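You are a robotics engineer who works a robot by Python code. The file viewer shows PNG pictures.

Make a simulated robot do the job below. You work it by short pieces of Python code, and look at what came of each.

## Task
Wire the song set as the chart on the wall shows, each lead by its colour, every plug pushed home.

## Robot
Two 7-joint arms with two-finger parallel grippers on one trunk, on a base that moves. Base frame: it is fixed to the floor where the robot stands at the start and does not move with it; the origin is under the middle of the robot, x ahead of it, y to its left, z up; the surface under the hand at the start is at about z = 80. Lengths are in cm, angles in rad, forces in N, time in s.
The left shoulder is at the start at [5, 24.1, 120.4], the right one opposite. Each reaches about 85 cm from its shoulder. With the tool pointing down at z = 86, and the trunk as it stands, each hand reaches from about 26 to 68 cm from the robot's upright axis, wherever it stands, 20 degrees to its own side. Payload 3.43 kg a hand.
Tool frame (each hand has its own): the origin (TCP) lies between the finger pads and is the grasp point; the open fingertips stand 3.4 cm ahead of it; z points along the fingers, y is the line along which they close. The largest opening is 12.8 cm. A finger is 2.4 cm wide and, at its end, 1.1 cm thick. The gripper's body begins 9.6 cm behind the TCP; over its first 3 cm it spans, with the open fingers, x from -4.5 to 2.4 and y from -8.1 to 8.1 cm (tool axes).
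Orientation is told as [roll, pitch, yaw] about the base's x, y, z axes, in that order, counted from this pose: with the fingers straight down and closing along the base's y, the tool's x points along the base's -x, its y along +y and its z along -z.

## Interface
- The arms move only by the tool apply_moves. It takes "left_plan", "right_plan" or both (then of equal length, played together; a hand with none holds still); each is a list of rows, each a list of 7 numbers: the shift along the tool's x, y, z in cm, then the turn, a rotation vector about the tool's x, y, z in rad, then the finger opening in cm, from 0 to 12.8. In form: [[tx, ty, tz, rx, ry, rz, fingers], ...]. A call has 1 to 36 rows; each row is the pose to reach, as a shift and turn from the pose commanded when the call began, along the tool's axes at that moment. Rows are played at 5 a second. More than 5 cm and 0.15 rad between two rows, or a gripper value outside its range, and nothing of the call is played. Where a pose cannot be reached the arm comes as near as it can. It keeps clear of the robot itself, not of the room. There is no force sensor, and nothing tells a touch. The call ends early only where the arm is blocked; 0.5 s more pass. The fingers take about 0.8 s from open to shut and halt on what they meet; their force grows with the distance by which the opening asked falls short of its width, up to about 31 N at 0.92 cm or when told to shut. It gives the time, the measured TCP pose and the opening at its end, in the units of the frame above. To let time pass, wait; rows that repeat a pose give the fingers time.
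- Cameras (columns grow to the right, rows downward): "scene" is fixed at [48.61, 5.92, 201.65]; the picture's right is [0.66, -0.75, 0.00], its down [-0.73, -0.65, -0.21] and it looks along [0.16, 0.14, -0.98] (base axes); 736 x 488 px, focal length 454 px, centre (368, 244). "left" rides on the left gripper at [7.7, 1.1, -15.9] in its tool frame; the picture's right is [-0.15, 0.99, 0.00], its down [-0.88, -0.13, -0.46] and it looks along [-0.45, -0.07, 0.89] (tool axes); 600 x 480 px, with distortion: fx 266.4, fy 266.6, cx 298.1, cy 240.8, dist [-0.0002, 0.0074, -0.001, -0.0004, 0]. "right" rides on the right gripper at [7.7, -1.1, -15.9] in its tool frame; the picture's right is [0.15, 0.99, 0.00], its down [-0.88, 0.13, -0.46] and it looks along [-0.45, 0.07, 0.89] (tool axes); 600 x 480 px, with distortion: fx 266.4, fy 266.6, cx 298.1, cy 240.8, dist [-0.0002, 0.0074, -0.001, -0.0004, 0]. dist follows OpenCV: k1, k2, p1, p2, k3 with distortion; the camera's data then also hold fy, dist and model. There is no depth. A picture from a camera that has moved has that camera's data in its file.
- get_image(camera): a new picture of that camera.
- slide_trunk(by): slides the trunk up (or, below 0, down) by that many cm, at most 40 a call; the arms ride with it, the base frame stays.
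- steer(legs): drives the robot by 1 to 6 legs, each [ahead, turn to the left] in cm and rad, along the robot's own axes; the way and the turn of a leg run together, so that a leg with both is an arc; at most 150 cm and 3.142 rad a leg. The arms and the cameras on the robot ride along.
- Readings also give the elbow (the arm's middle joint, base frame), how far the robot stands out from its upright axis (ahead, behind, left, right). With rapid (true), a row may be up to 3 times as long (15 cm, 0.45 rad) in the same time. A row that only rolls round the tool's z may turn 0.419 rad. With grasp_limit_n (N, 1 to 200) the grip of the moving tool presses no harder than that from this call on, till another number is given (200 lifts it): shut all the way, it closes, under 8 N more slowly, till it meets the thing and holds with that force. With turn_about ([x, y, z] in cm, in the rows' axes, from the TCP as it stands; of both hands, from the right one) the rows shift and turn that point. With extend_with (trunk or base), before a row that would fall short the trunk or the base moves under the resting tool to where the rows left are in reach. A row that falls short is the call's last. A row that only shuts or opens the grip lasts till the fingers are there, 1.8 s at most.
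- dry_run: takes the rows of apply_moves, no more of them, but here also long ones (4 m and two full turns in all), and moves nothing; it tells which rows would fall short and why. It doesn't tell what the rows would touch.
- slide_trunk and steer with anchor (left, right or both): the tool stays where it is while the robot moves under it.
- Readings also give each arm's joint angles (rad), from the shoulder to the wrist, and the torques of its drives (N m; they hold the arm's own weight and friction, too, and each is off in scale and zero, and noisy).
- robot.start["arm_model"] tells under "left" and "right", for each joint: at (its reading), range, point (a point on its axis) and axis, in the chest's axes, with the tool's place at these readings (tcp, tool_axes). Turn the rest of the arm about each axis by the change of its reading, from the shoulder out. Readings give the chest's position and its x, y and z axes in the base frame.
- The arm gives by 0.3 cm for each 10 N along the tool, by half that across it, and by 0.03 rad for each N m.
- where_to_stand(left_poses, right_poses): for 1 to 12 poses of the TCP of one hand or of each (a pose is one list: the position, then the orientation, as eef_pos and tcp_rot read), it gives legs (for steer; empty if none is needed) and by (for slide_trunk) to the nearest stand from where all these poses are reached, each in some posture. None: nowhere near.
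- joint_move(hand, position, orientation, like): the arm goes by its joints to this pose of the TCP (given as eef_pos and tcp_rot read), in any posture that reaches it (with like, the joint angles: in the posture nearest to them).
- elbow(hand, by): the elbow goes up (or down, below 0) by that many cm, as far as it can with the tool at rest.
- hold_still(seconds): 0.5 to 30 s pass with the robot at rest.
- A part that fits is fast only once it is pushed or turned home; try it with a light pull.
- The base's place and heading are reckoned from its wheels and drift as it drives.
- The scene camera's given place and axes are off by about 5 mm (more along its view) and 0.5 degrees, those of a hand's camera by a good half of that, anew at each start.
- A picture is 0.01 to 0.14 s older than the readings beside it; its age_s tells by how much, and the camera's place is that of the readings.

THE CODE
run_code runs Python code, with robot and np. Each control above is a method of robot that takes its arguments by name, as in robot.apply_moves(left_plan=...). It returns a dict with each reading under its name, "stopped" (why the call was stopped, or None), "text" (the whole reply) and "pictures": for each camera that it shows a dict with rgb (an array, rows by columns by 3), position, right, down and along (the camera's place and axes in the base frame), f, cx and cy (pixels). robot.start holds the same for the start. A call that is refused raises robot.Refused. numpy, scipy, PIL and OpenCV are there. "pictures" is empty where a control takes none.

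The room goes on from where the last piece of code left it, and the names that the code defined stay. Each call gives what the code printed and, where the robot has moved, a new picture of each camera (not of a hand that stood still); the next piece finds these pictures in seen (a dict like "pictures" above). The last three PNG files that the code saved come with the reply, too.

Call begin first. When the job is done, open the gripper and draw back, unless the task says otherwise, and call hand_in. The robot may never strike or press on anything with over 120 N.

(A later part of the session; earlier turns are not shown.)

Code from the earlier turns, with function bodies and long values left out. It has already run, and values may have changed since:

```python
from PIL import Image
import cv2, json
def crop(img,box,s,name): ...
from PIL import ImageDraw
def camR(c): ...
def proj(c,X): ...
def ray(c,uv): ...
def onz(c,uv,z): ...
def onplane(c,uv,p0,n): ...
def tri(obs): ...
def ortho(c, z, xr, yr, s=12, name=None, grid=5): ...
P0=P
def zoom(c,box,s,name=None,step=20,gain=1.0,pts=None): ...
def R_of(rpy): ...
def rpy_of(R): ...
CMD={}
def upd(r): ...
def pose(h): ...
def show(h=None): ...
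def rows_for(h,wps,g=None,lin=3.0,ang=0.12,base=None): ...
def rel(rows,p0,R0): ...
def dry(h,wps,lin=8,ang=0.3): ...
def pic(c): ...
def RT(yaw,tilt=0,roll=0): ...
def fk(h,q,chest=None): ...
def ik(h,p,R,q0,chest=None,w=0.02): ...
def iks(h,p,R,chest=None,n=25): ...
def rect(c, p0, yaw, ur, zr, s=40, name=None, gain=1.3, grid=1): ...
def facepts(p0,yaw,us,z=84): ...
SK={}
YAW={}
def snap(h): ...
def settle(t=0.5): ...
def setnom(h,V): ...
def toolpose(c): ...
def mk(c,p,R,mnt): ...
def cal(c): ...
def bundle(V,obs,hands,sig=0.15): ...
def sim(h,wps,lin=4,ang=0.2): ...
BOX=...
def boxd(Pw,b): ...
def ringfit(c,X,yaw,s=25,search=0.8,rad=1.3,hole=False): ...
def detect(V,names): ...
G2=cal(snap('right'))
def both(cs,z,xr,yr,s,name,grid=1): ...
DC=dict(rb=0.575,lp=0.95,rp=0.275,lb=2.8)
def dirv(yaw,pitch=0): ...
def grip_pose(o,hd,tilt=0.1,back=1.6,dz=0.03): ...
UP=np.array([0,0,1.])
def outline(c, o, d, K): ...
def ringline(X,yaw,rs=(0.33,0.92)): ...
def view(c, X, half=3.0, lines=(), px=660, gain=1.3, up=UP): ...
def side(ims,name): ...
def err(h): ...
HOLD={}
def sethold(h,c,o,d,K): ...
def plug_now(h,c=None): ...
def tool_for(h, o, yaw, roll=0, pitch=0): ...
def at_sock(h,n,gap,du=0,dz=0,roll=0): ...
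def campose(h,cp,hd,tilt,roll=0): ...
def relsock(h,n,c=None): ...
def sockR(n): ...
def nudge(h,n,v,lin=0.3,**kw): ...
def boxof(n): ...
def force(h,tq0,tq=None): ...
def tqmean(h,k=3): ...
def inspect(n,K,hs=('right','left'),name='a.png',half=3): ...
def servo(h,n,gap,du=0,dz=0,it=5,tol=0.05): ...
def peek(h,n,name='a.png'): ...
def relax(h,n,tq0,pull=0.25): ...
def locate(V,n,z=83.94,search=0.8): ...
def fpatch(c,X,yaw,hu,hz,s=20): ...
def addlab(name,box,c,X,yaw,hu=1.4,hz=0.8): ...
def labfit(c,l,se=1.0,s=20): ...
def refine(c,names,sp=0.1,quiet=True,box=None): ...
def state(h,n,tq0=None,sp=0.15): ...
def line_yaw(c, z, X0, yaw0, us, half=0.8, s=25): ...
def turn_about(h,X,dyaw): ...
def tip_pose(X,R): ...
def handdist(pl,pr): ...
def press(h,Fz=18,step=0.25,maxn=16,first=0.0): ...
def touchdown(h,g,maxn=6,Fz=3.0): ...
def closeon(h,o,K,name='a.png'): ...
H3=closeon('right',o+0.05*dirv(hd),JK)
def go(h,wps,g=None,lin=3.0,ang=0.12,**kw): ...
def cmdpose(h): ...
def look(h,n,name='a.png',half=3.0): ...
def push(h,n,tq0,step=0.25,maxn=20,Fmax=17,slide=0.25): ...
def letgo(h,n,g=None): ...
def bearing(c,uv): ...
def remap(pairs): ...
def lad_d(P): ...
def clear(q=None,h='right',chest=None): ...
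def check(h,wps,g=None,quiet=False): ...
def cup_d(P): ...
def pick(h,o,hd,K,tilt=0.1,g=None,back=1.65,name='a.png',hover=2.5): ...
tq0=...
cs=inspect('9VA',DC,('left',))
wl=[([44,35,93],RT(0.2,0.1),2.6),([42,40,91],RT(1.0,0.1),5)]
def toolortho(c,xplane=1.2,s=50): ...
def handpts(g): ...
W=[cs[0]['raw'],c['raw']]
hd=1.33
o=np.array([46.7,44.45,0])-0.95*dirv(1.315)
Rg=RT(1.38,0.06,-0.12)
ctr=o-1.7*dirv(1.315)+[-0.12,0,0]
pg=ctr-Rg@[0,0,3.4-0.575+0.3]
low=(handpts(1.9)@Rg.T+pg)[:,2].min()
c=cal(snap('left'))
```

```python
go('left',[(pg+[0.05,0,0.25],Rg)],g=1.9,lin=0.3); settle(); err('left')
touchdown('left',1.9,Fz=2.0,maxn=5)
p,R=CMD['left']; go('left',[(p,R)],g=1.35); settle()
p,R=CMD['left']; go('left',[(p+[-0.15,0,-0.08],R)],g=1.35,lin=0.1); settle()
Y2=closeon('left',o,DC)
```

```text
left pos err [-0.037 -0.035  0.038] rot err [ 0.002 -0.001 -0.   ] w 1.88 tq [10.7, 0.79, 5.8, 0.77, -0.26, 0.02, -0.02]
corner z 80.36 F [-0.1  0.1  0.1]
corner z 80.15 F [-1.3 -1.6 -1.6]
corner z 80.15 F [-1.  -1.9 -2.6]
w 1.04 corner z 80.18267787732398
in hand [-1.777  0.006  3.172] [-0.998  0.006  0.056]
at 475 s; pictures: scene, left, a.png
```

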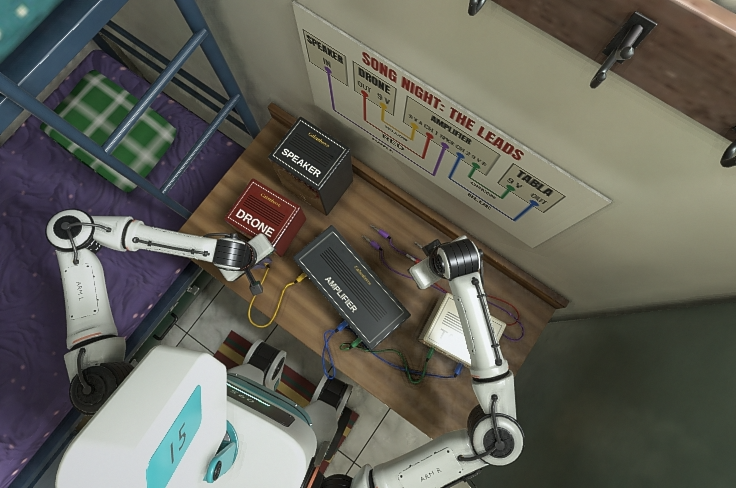

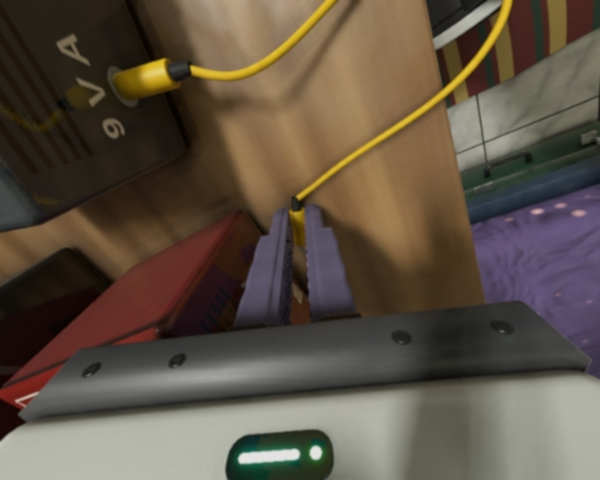

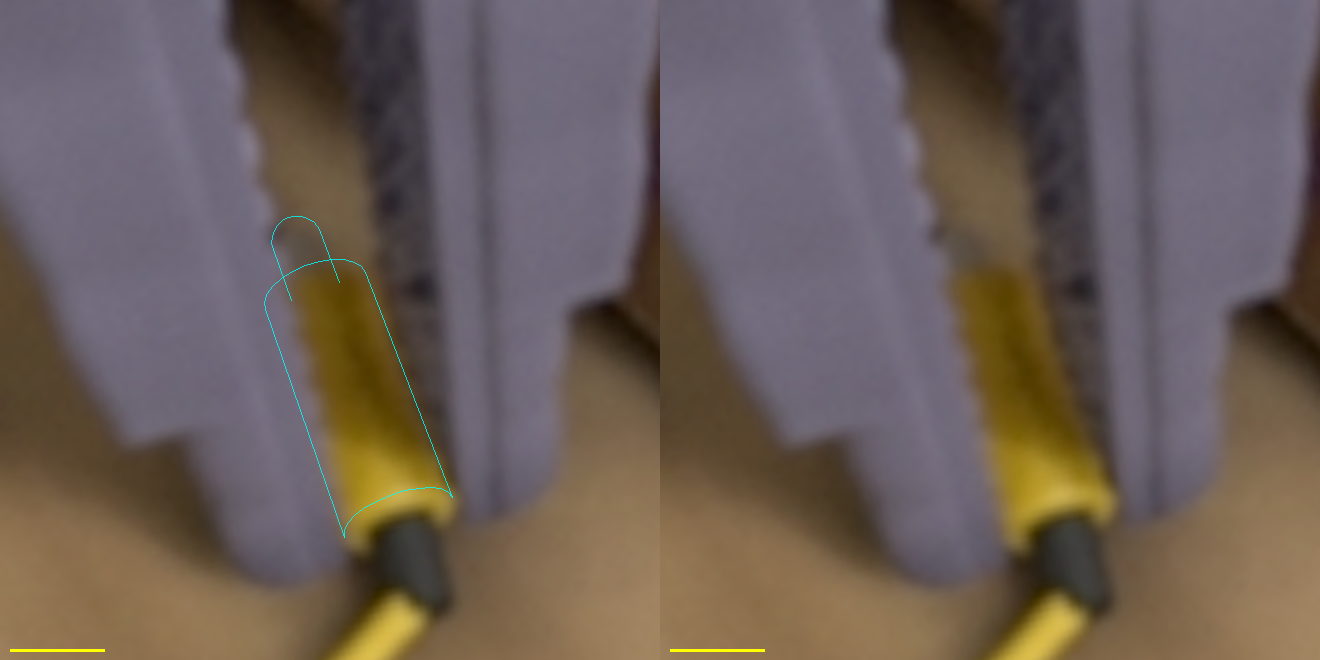

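```python
HOLD['left']['o']=np.array([-1.66,0.0,3.125]); HOLD['left']['d']=np.array([-0.9984,0,0.056])
SK['d9V'][:2]=[48.66,43.26]; SK['dOUT'][:2]=[47.39,50.15]; YAW['d9V']=YAW['dOUT']=0.183
p,R=CMD['left']; pa,Ra=at_sock('left','d9V',1.8)
wl=[(p+[-1.2,0,1.5],R),(p+[-2.5,0,3],RT(1.0,0.06,-0.05)),(pa,Ra)]
check('left',wl); go('left',wl,lin=0.8); settle(); state('left','d9V')
c=cal(snap('left')); print(line_yaw(c,88,(47.9,48.5),0.18,np.linspace(-2.5,2.5,60)))
peek('left','d9V')
```

```text
near: {'drone': (2.13, [44.8, 41.8, 84.2]), 'table': (0.66, [44.8, 41.8, 84.2])}
cmd [-1.8 -0.  -0. ] read [-1.84  0.11  0.  ] vis(1) [-1.78  0.03  0.  ] ang [ 0.004 -0.004] w 1.04
0.1780000000000001
at 479 s; pictures: scene, left, a.png
```

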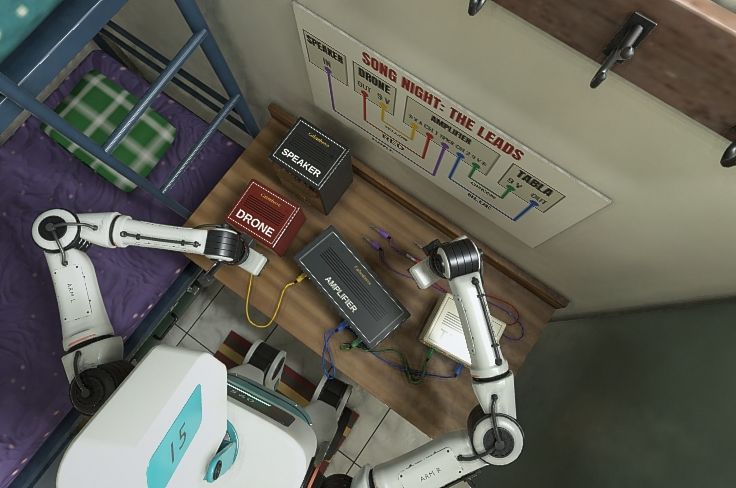

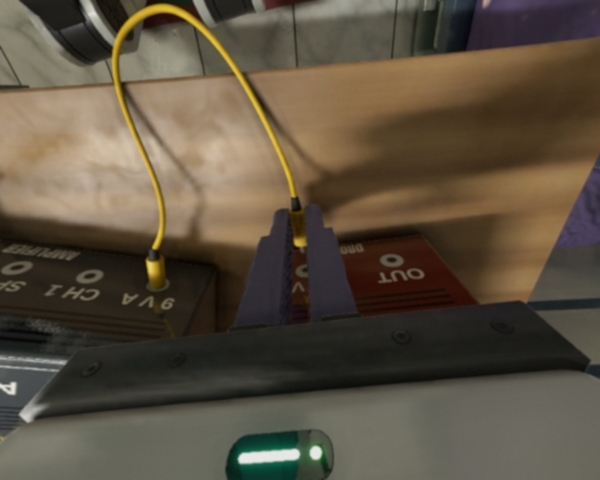

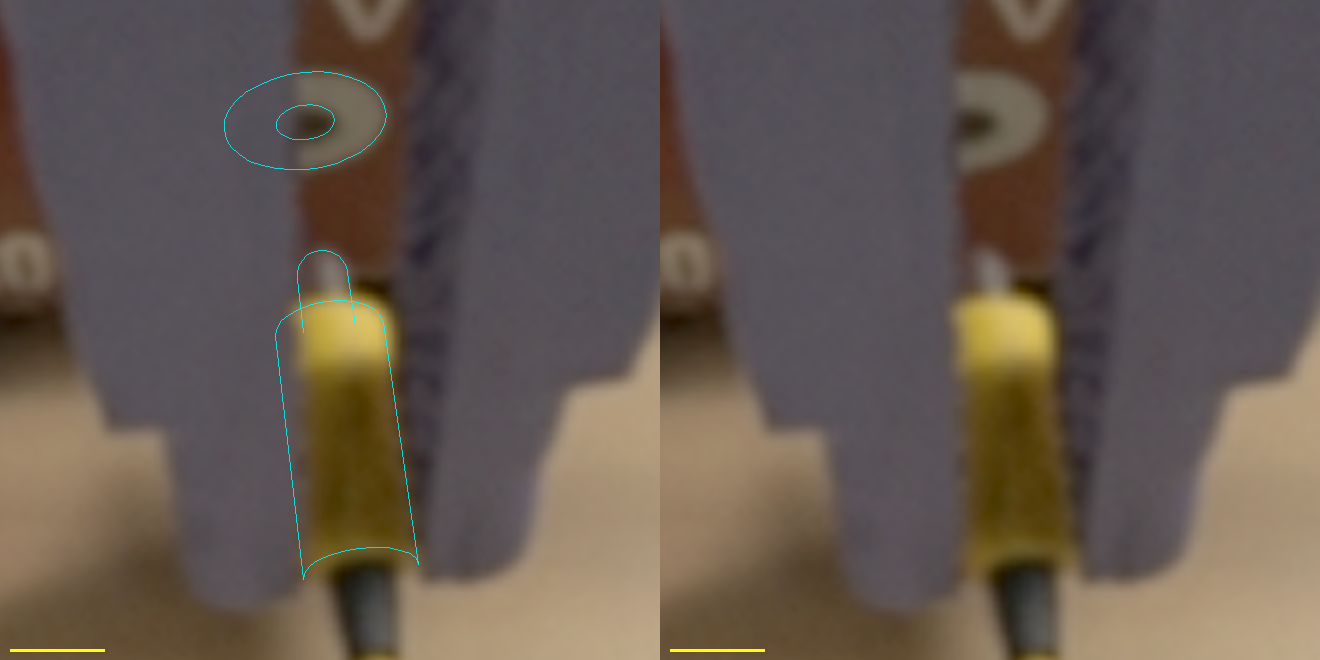

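```python
ok=servo('left','d9V',0.3)
if ok:
    tq0=tqmean('left'); push('left','d9V',tq0,step=0.2,Fmax=11,slide=0.15,maxn=10)
peek('left','d9V')
```

```text
cmd [-1.8 -0.  -0. ] read [-1.84  0.11  0.  ] vis(1) [-1.78  0.02  0.  ] ang [ 0.004 -0.004] w 1.04
cmd [-0.32 -0.02 -0.  ] read [-0.41 -0.05 -0.11] vis(1) [-0.28 -0.06 -0.1 ] ang [-0.004 -0.004] w 1.04
cmd [-0.34  0.02  0.06] read [-0.33 -0.07  0.02] vis(1) [-0.29 -0.05  0.02] ang [-0.004 -0.002] w 1.04
cmd [-0.35  0.06  0.05] read [-0.28  0.05 -0.04] vis(1) [-0.23  0.11 -0.03] ang [-0.005 -0.005] w 1.04
cmd [-0.42 -0.02  0.07] read [-0.33 -0.06  0.01] vis(1) [-0.4  0.   0. ] ang [-0.004 -0.004] w 1.04
cmd [-0.22 -0.02  0.07] read [-0.18 -0.06 -0.07] vis(1) [-0.14 -0.03 -0.06] ang [-0.005 -0.004] w 1.04 F [0.1 0.  0.4]
cmd [-0.02 -0.02  0.07] read [-0.05 -0.1   0.  ] vis(1) [-0.05 -0.05  0.01] ang [-0.003 -0.004] w 1.04 F [ 0.2 -0.2 -0.1]
cmd [ 0.18 -0.02  0.07] read [0.16 0.05 0.01] vis(1) [0.16 0.02 0.01] ang [-0.002 -0.005] w 1.04 F [ 1.8 -1.6 -0.7]
cmd [ 0.38 -0.02  0.07] read [0.28 0.06 0.15] vis(1) [ 0.25 -0.02  0.14] ang [-0.005 -0.006] w 1.04 F [ 3.2 -0.6 -0.2]
cmd [ 0.58 -0.02  0.07] read [ 0.31 -0.09 -0.  ] vis(1) [0.41 0.02 0.01] ang [-0.003 -0.008] w 1.04 F [ 5.  -2.  -2.8]
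cmd [ 0.78 -0.02  0.07] read [ 0.4  -0.02  0.02] vis(1) [0.5  0.02 0.03] ang [-0.004 -0.011] w 1.04 F [ 7.  -0.9 -1. ]
cmd [ 0.98 -0.02  0.07] read [ 0.78 -0.1  -0.04] vis(1) [ 0.82  0.03 -0.03] ang [-0.004 -0.011] w 1.04 F [ 5.9 -1.  -0.8]
cmd [ 1.18 -0.02  0.07] read [0.87 0.09 0.04] vis(1) [0.92 0.   0.04] ang [-0.004 -0.014] w 1.04 F [ 8.5 -1.7 -1.3]
cmd [ 1.38 -0.02  0.07] read [ 0.83 -0.01 -0.01] vis(1) [ 0.95  0.02 -0.  ] ang [-0.003 -0.016] w 1.04 F [10.3 -1.7 -1.7]
cmd [ 1.58 -0.02  0.07] read [ 0.95 -0.04 -0.  ] vis(1) [ 0.95  0.01 -0.  ] ang [-0.006 -0.02 ] w 1.05 F [14.2 -2.1 -4.6]
force limit
at 496 s; pictures: scene, left, a.png
```

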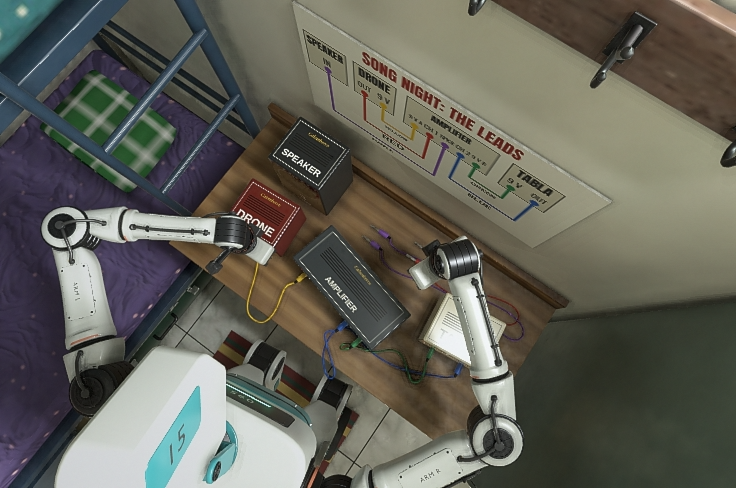

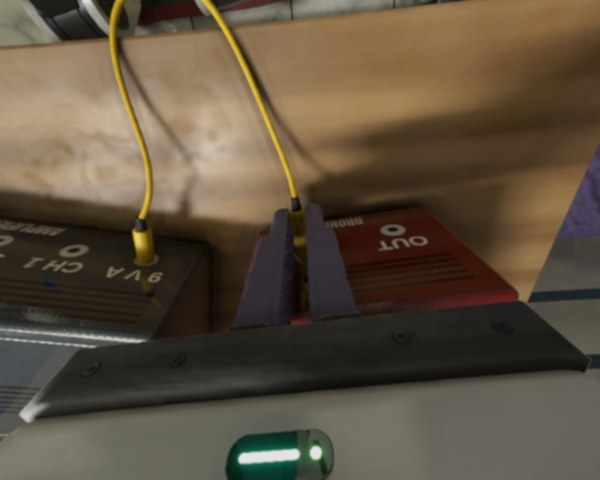

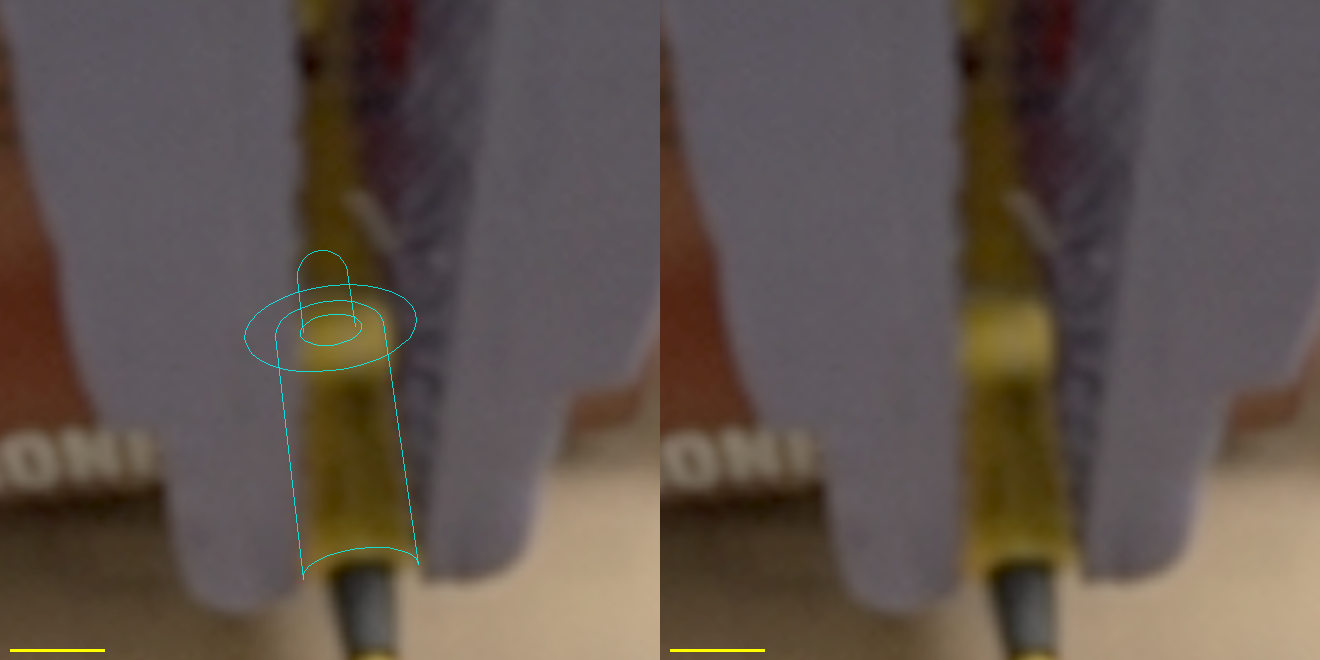

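```python
relax('left','d9V',tq0); letgo('left','d9V'); cs=inspect('d9V',DC,('left',))
wl=[([42,46,96],RT(0.1,0.2))]; check('left',wl); go('left',wl)
wr=[([74,8,98],RT(1.6,0.1),7),([76,7,90],RT(1.65,0.05),7)]; sim('right',wr); dry('right',wr)
if check('right',wr)>1.5: go('right',wr)
settle(); RP2=cal(snap('right')); show('right')
ortho(RP2,80.68,(68,84),(-6,18),55,'b.png',1)
```

```text
cmd [ 1.58 -0.02  0.07] read [ 0.95 -0.04 -0.  ] vis(1) [ 0.95  0.01 -0.  ] ang [-0.006 -0.02 ] w 1.05 F [14.2 -2.1 -4.6]
cmd [ 0.95 -0.02  0.07] read [ 0.93 -0.03  0.02] vis(1) [0.95 0.01 0.02] ang [-0.006 -0.006] w 1.05 F [2.5 1.  0.4]
pull cmd [ 0.7  -0.02  0.07] read [0.88 0.03 0.05] vis(1) [ 0.93 -0.    0.05] ang [-0.003  0.001] w 1.05 F [-2.7 -1.6  1.2]
cmd [ 1.15 -0.02  0.07] read [ 0.93 -0.02  0.07] vis(1) [ 0.91 -0.01  0.07] ang [-0.008 -0.008] w 1.05 F [ 3.3  1.7 -0.3]
near: {'drone': (1.71, [45.3, 43.4, 92.0])}
sim: cupboard clearance 10.4 err 0.0 end q [ 1.63   0.532 -1.685  1.046  1.695 -1.491 -0.862] elbow [ 53.6   -14.085 114.821]
every row is in reach
near: {'wall': (0.96, [76.0, 7.0, 90.0])}
right pos [70.13, 8.07, 100.99] rot [0.005, -0.152, 1.295] w 2.63 elb [51.36, -19.37, 119.46] q [1.819, 0.696, -1.611, 1.403, 1.789, -1.576, -0.297] tq [13.86, -0.29, 5.2, -1.04, -0.09, -0.12, 0.05]
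t 505.3 base [12.34, 13.33, 0.282] chest [11.56, 13.45, 113.41]
at 505 s; pictures: scene, left, a.png, b.png
```

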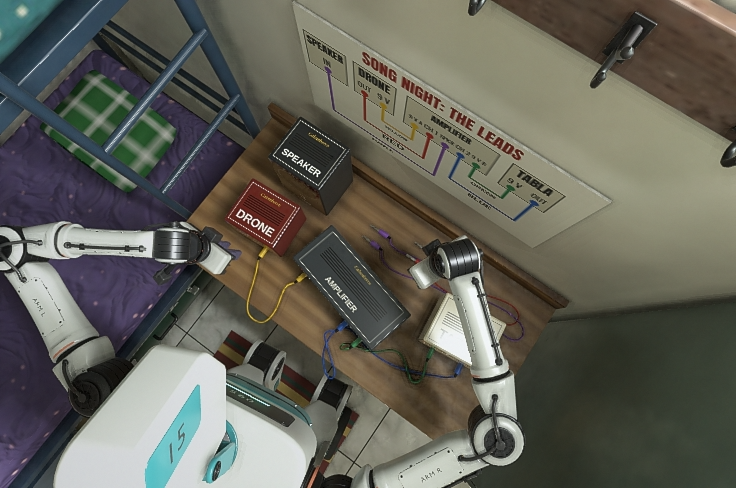

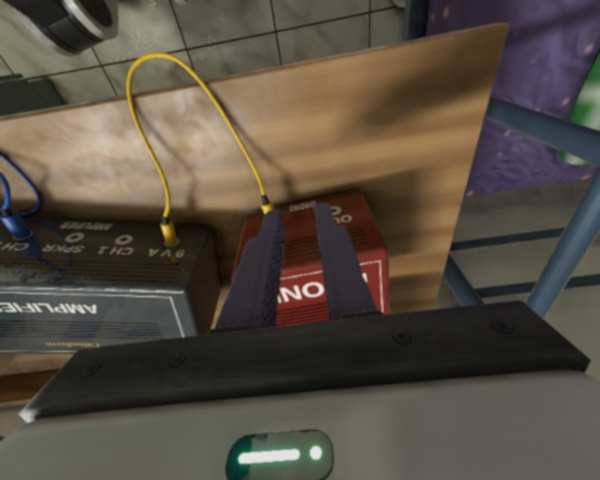

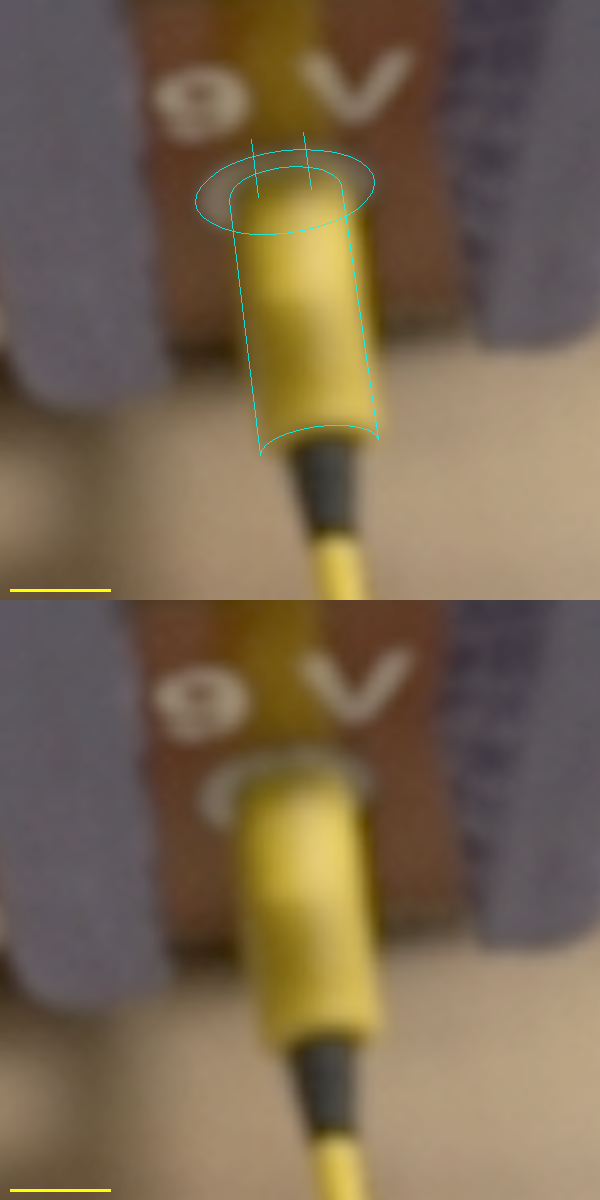

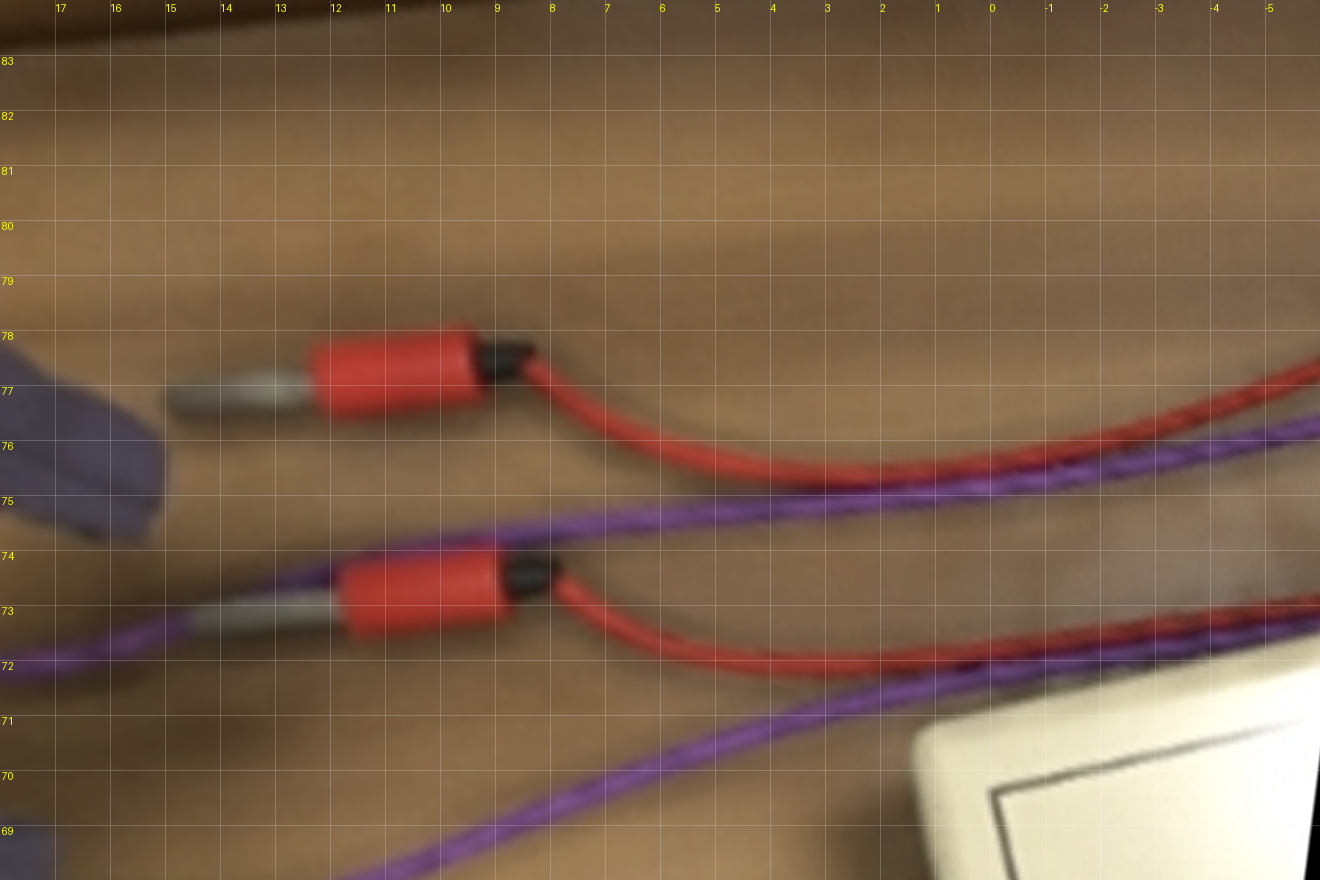

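```python
wr=[([72,-2,101],RT(1.3,0.05),7),([72,-12,100],RT(0.5,0.0),7),([73,-14,100],RT(0.1,-0.1),8)]; sim('right',wr); dry('right',wr); check('right',wr)
for uv in [(0,140),(100,215)]: pass
zoom(RP2,(0,0,330,330),3.5,'a.png',20,1.4)
zoom(P0['scene'],(470,270,580,370),10,'b.png',10,1.3)
```

```text
sim: cupboard clearance 0.9 err 0.0 end q [ 1.87   0.934 -1.738  1.141  1.739 -1.805  0.39 ] elbow [ 48.155 -25.782 119.   ]
every row is in reach
near: {}
at 505 s; pictures: scene, a.png, b.png
```

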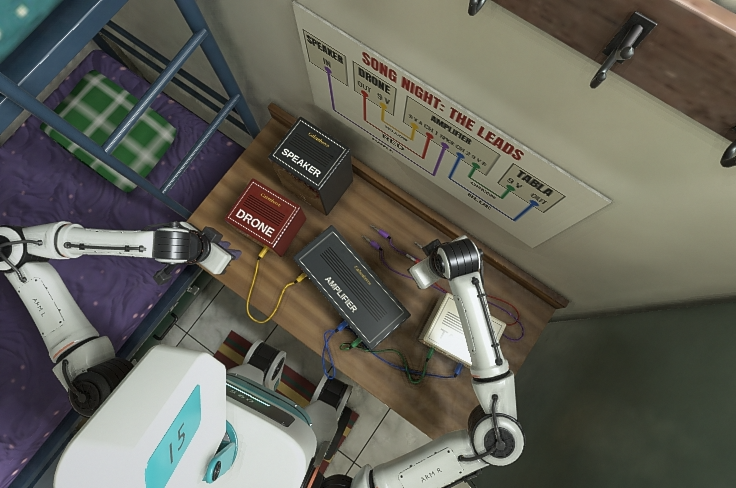

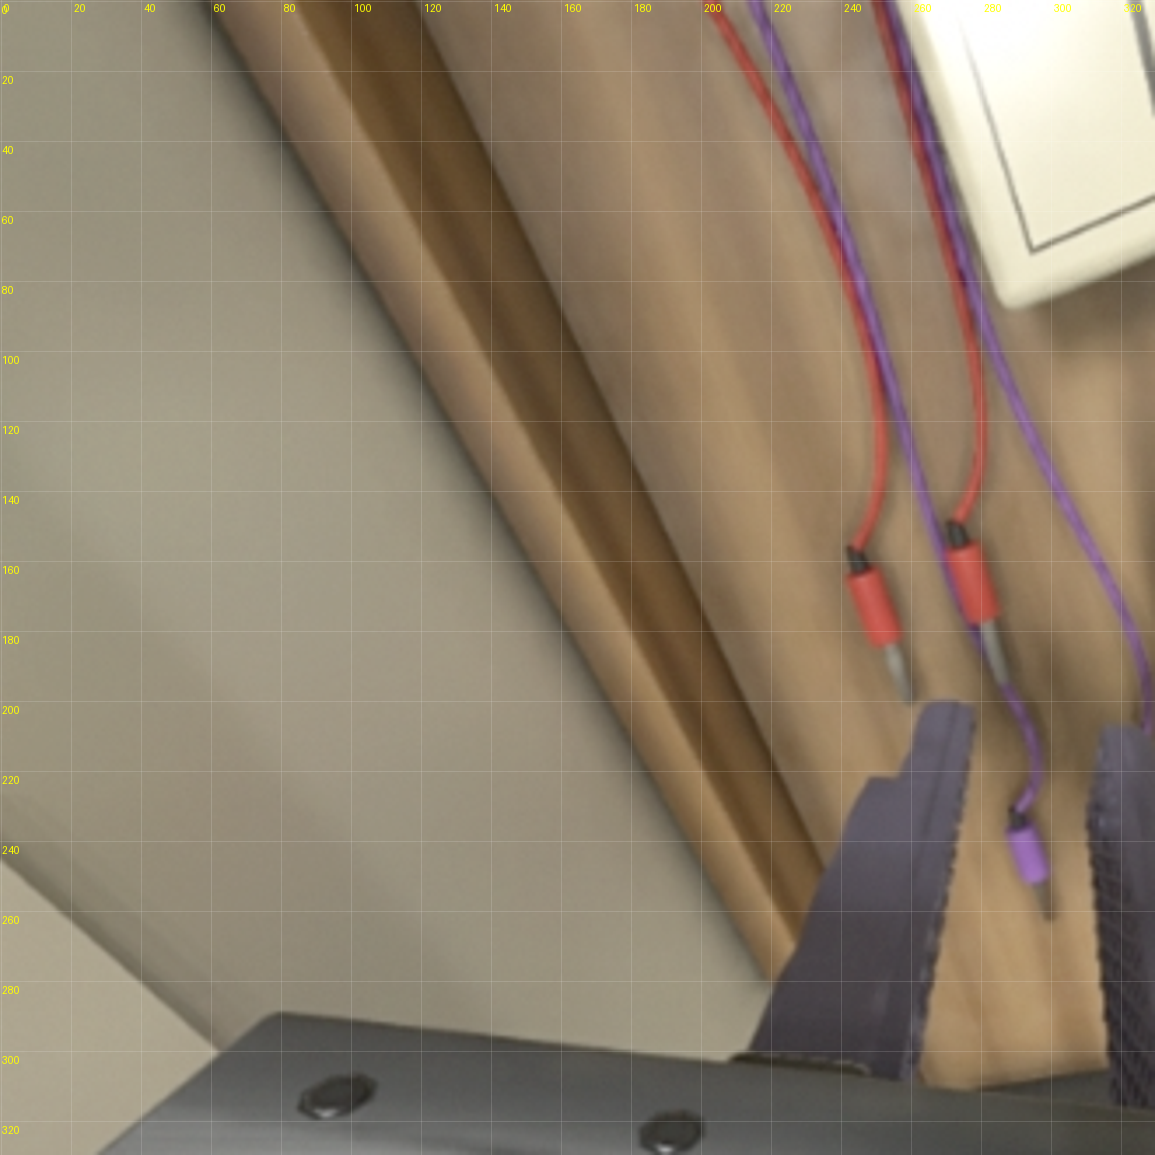

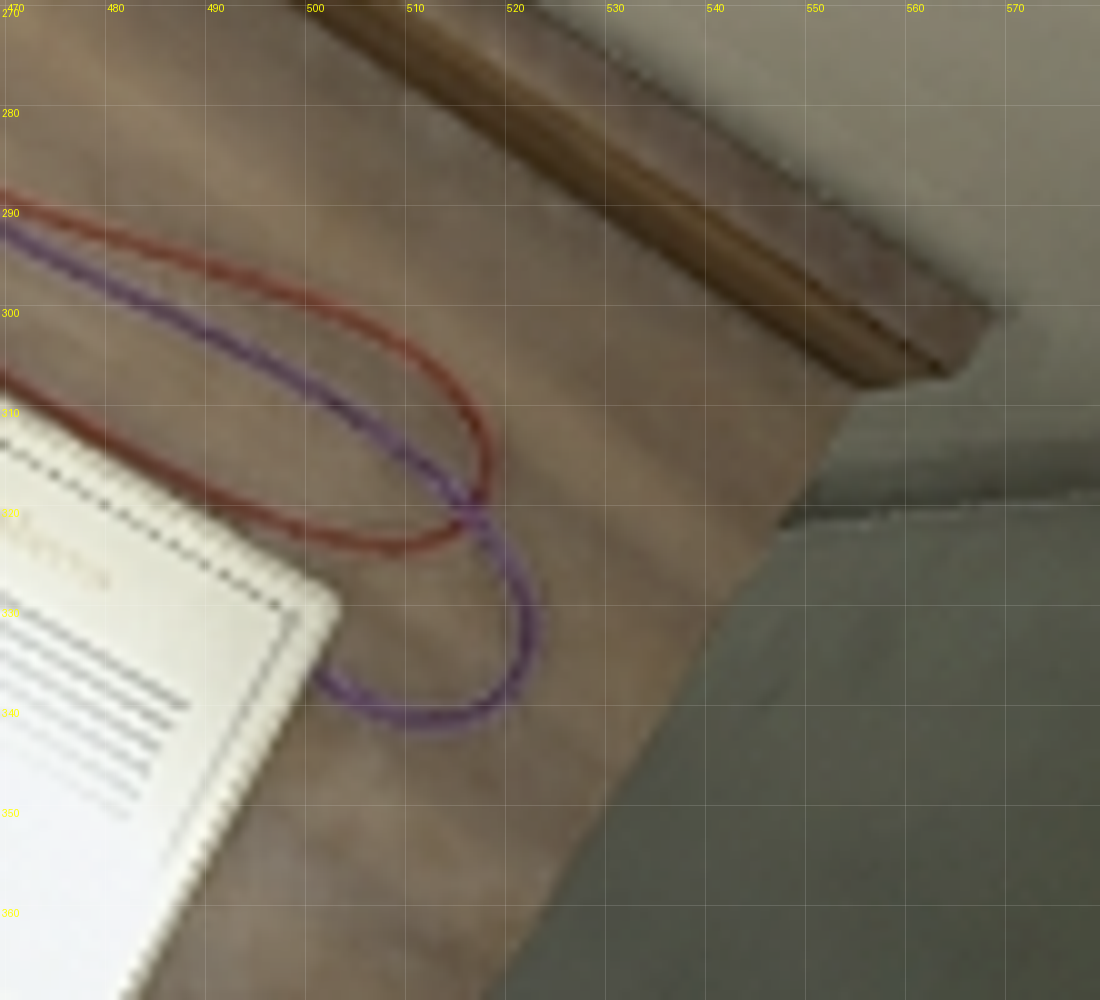

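```python
go('left',[([41,40,97],RT(-0.1,0.25))],g=10)
r=upd(robot.steer(legs=[[0,0.22]])); CMD.clear(); print(r['text'].split('clock')[0]); settle(); show()
W=[snap('left')]
for w in [([42,36,95],RT(-0.3,0.3)),([42,44,95],RT(0.0,0.35))]:
    if check('left',[w],g=12.8)>1.5:
        go('left',[w],g=12.8); settle(); W.append(snap('left'))
pairs=[(SK[n].copy(),locate(W,n,search=1.5)) for n in ['CH1','SPKR','dOUT']]
```

```text
left pos [34.22, 45.96, 96.98] rot [0.002, -0.252, 0.132] w 9.97 elb [7.83, 67.48, 118.23] q [1.833, 0.983, -1.583, 2.382, 1.606, -1.475, 1.03] tq [8.44, -1.08, 4.95, -1.28, -0.34, 0.09, -0.02]
right pos [69.88, 21.48, 100.99] rot [0.006, -0.153, 1.528] w 2.63 elb [58.1, -9.44, 119.57] q [1.819, 0.696, -1.609, 1.403, 1.789, -1.576, -0.297] tq [13.61, 0.42, 5.36, -1.23, -0.06, -0.12, 0.03]
t 508.2 base [11.49, 13.35, 0.514] chest [11.56, 13.46, 113.41]
near: {'drone': (2.48, [42.0, 36.0, 95.0])}
near: {'drone': (2.5, [42.0, 37.3, 95.0])}
CH1 old [49.923 25.337 83.94 ] on z: [49.802 25.466 83.94 ] sd [0.073 0.026 0.   ] 3 tri [49.849 25.43  83.889]
SPKR old [49.219 19.882 83.94 ] on z: [49.158 20.016 83.94 ] sd [0.075 0.022 0.   ] 2 tri [49.569 19.565 83.507]
dOUT old [47.39 50.15 83.94] on z: [47.199 50.282 83.94 ] sd [0.064 0.022 0.   ] 3 tri [47.124 50.256 84.035]
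at 512 s; pictures: scene, right, left
```

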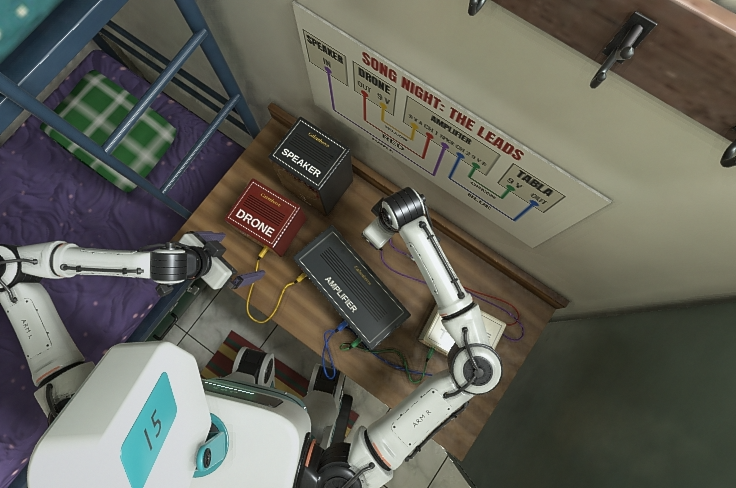

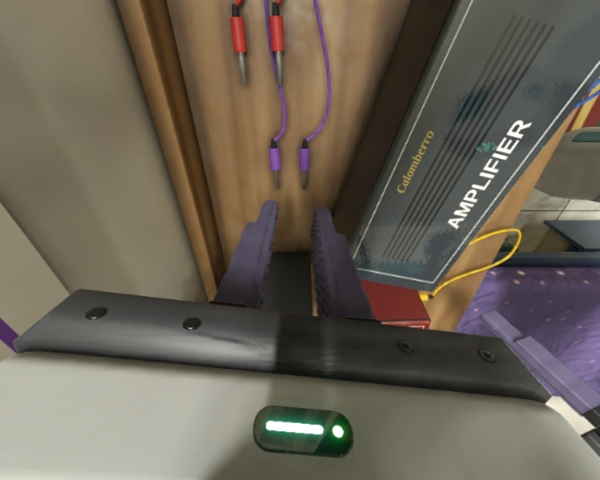

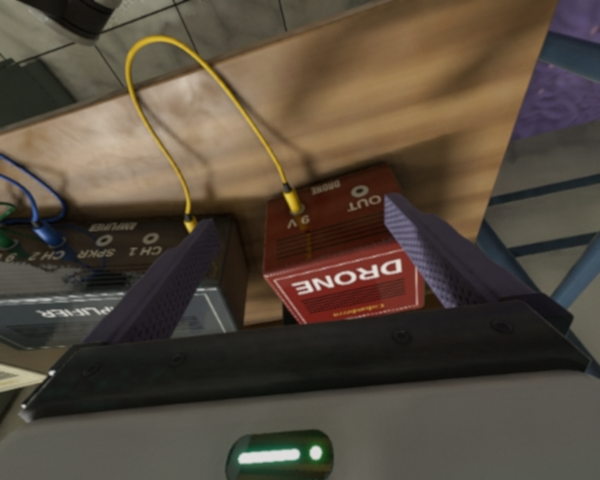

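```python
remap(pairs)
RP3=cal(snap('right'))
BOX['drone'][:3]=[*((SK['dOUT']+SK['d9V'])/2)[:2],YAW['dOUT']]; BOX['drone'][4]=13
print(BOX)
wl=[([48,46,101],RT(0.15,0.25),8),([58.5,48,101],RT(0.18,0.2),8)]
sim('left',wl)
if check('left',wl)>1.2: go('left',wl)
wr=[([66,20,101],RT(1.65,0.45),8)]; sim('right',wr)
if check('right',wr)>1.2: go('right',wr)
settle(); cl=cal(snap('left')); cr=cal(snap('right'))
def boxlines(b):
    d=dirv(b[2]); t=dirv(b[2]+np.pi/2); o=np.array([b[0],b[1],0]); C=[o+t*b[3]/2,o-t*b[3]/2,o-t*b[3]/2+d*b[4],o+t*b[3]/2+d*b[4]]
    L=[np.array([c+z*UP for c in C+C[:1]]) for z in(80.3,b[5])]+[np.array([c+80.3*UP,c+b[5]*UP]) for c in C]
    return L
L=boxlines(BOX['drone'])+boxlines(BOX['spk'])+boxlines(BOX['amp'])
side([view(cl,[62,46,88],18,L,700,1.6),view(cr,[63,44,89],18,L,700,1.6)],'a.png')
```

```text
rot 0.0037962517858621935 shift [-0.124  0.131] res 0.021473864999350667
{'amp': [np.float64(49.13941424441413), np.float64(20.031623018588), np.float64(-0.12273547008554166), 30, 13, 91.5], 'drone': [np.float64(47.84410355533717), np.float64(46.833015985622396), np.float64(0.18679625178586218), 15, 13, 91.8], 'spk': [np.float64(65.89330753154152), np.float64(46.236154300859546), np.float64(0.12326452991445835), 15, 13, 101.3], 'tabla': [np.float64(59.52375152626632), np.float64(-9.83390165515608), np.float64(0.23126452991445848), 16, 13, 92]}
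sim: cupboard clearance 3.9 err 0.0 end q [ 1.787  0.311 -1.57   1.244  1.631 -1.536  0.607] elbow [ 26.092  57.826 119.931]
near: {'drone': (2.58, [43.0, 44.3, 96.0])}
sim: cupboard clearance 9.8 err 0.0 end q [ 1.741  0.987 -1.512  1.725  1.866 -1.337 -0.39 ] elbow [ 56.042 -17.711 116.532]
near: {}
at 516 s; pictures: scene, right, left, a.png
```

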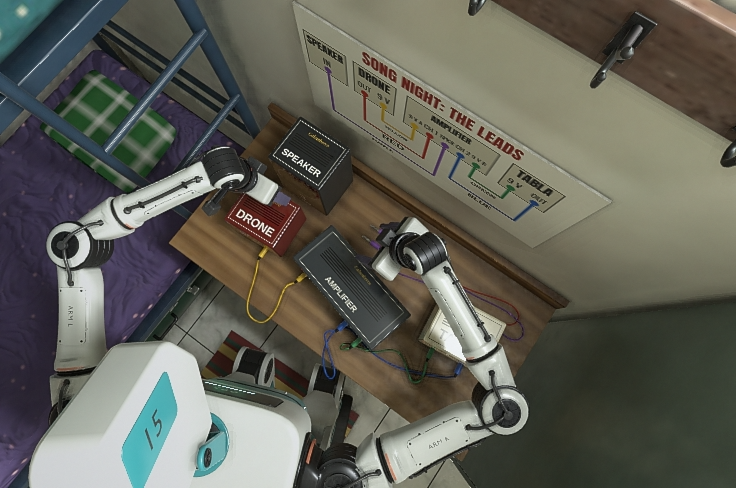

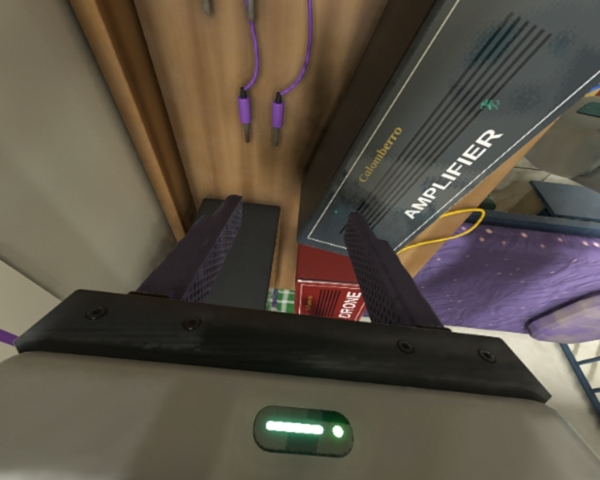

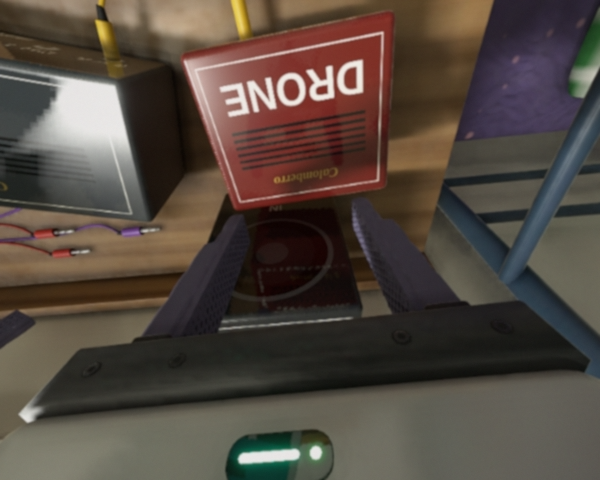

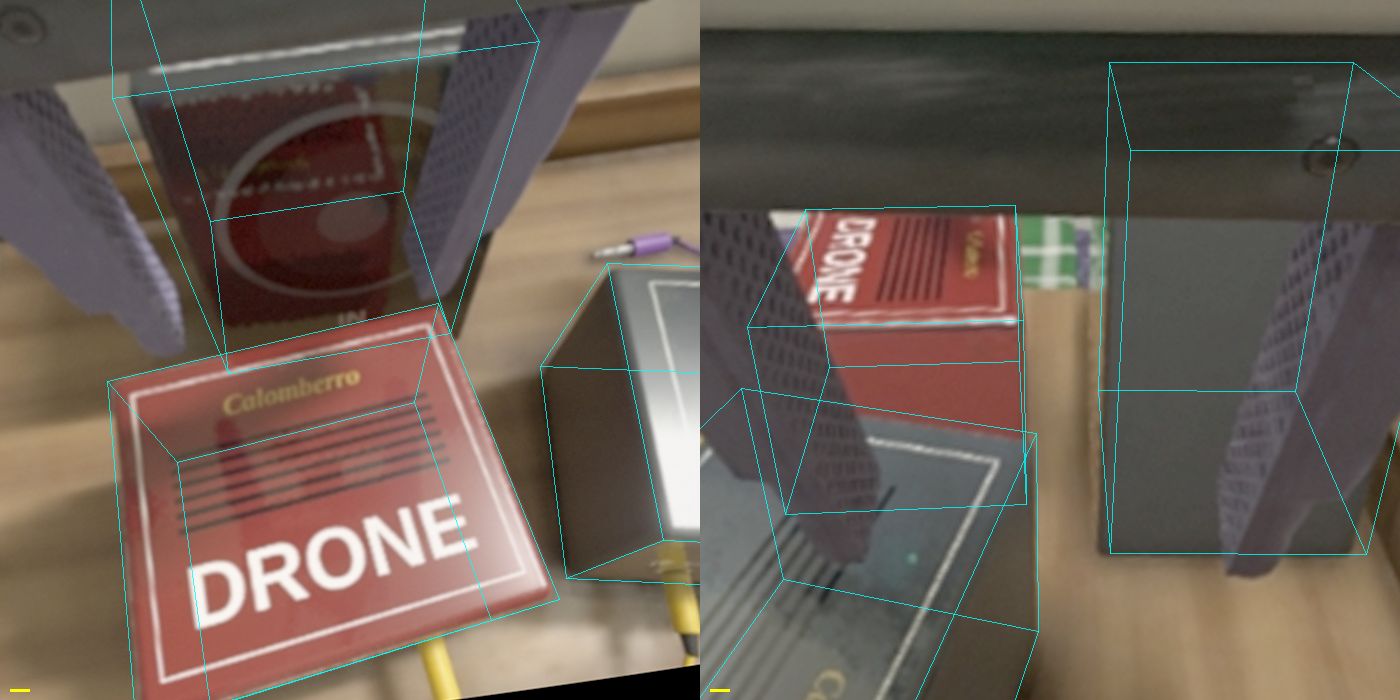

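```python
BOX['spk']=[65.45,46.0,0.13,14.6,13,101.5]
b=BOX['drone']; DR0=list(b); dd=dirv(b[2]); back=np.array([b[0],b[1],0])+13*dd
Rh=RT(b[2]-0.01,0.15)
hook=back+2.2*dd+89.2*UP
wl=[tip_pose(hook+[-1.0,0,6.5],Rh),tip_pose(hook+[-0.3,0,3.3],Rh),tip_pose(hook,Rh)]
check('left',wl,g=6); sim('left',wl)
go('left',wl[:2],g=6,lin=1); settle(); err('left'); t0=tqmean('left',2)
e=pose('left')[0]-CMD['left'][0]
for z in (2.2,1.1,0):
    go('left',[tip_pose(hook-e*[1,1,0]+z*UP,Rh)],lin=0.4); settle(); F=force('left',t0); print(F.round(1),pose('left')[0]-CMD['left'][0])
    if np.linalg.norm(F)>5: break
cr=cal(snap('right')); side([view(cr,[62,46,90],10,(),700,1.6)],'a.png')
```

```text
near: {'drone': (0.55, [62.3, 49.6, 92.6]), 'spk': (0.8, [62.3, 49.6, 92.6])}
sim: cupboard clearance 11.5 err 0.0 end q [ 1.65   0.174 -1.634  0.955  1.598 -1.441  0.447] elbow [ 29.347  54.93  115.551]
left pos err [ 0.1   -0.066  0.098] rot err [ 0.001 -0.001 -0.004] w 6.0 tq [16.34, 1.27, 5.05, -0.53, -0.19, 0.09, -0.04]
[-0.1  0.1  0.2] [-0.159 -0.073  0.068]
[ 0.  -0.3 -0. ] [-0.099 -0.013 -0.052]
[-0.2  0.   0.7] [-0.079 -0.013 -0.032]
at 524 s; pictures: scene, left, a.png
```

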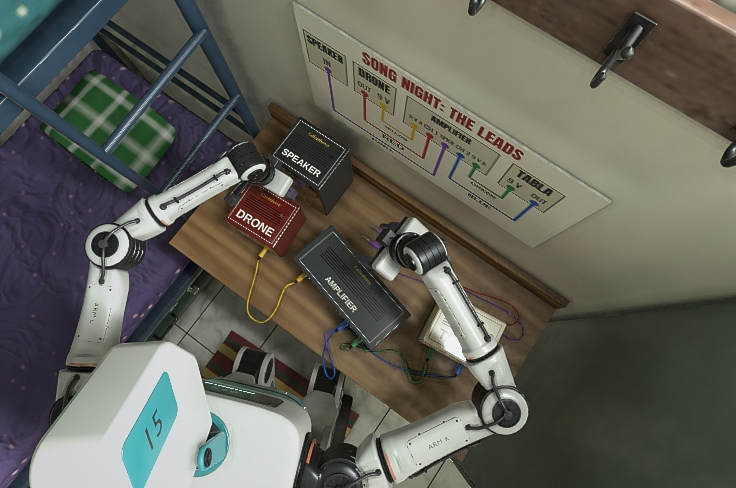

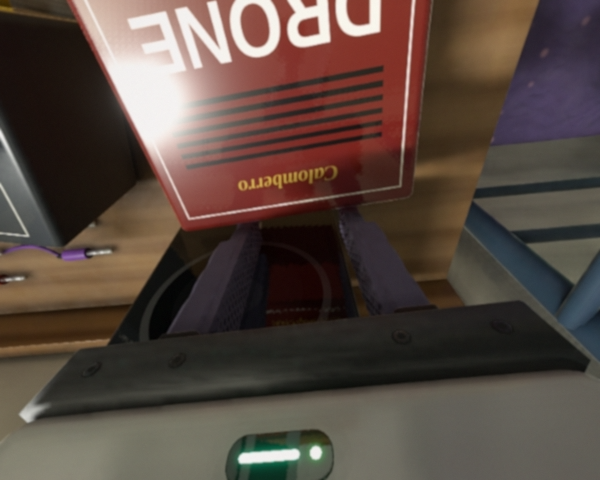

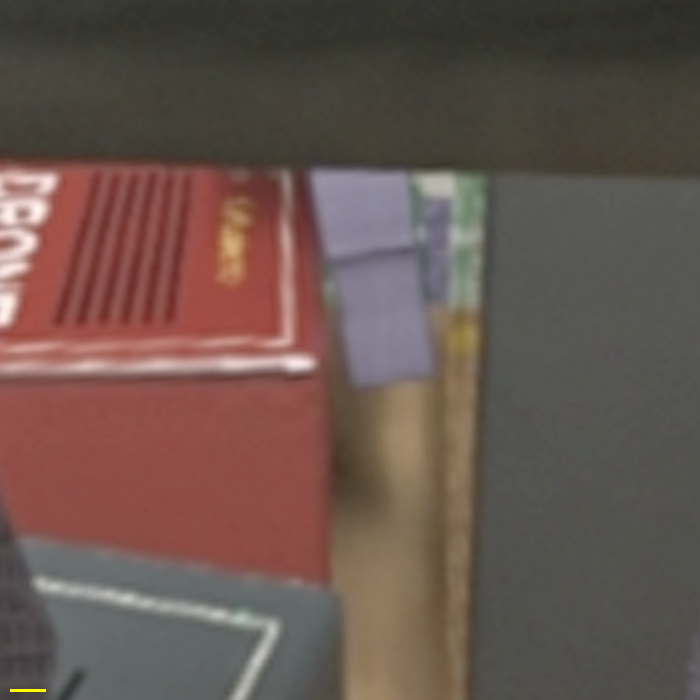

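```python
for i in range(6):
    p,R=CMD['left']; go('left',[(p-0.4*dd,R)],lin=0.2); settle(); F=force('left',t0); print(F.round(1),(pose('left')[0]-CMD['left'][0]).round(2))
    if np.linalg.norm(F)>24: break
cr2=cal(snap('right')); side([view(cr,[57,42,87],12,boxlines(BOX['drone']),650,1.6),view(cr2,[57,42,87],12,boxlines(BOX['drone']),650,1.6)],'a.png')
```

```text
[-1.6 -0.2  0.1] [-0.07 -0.05 -0.  ]
[-7.2 -1.4 -1. ] [ 0.22 -0.03  0.06]
[-10.5  -1.8  -4.9] [0.33 0.09 0.36]
[-12.6  -2.3  -7.7] [0.52 0.03 0.65]
[-6.6 -1.1 -0.4] [0.31 0.04 0.03]
[-9.7 -2.2 -3.9] [ 0.45 -0.09  0.27]
at 531 s; pictures: scene, left, a.png
```

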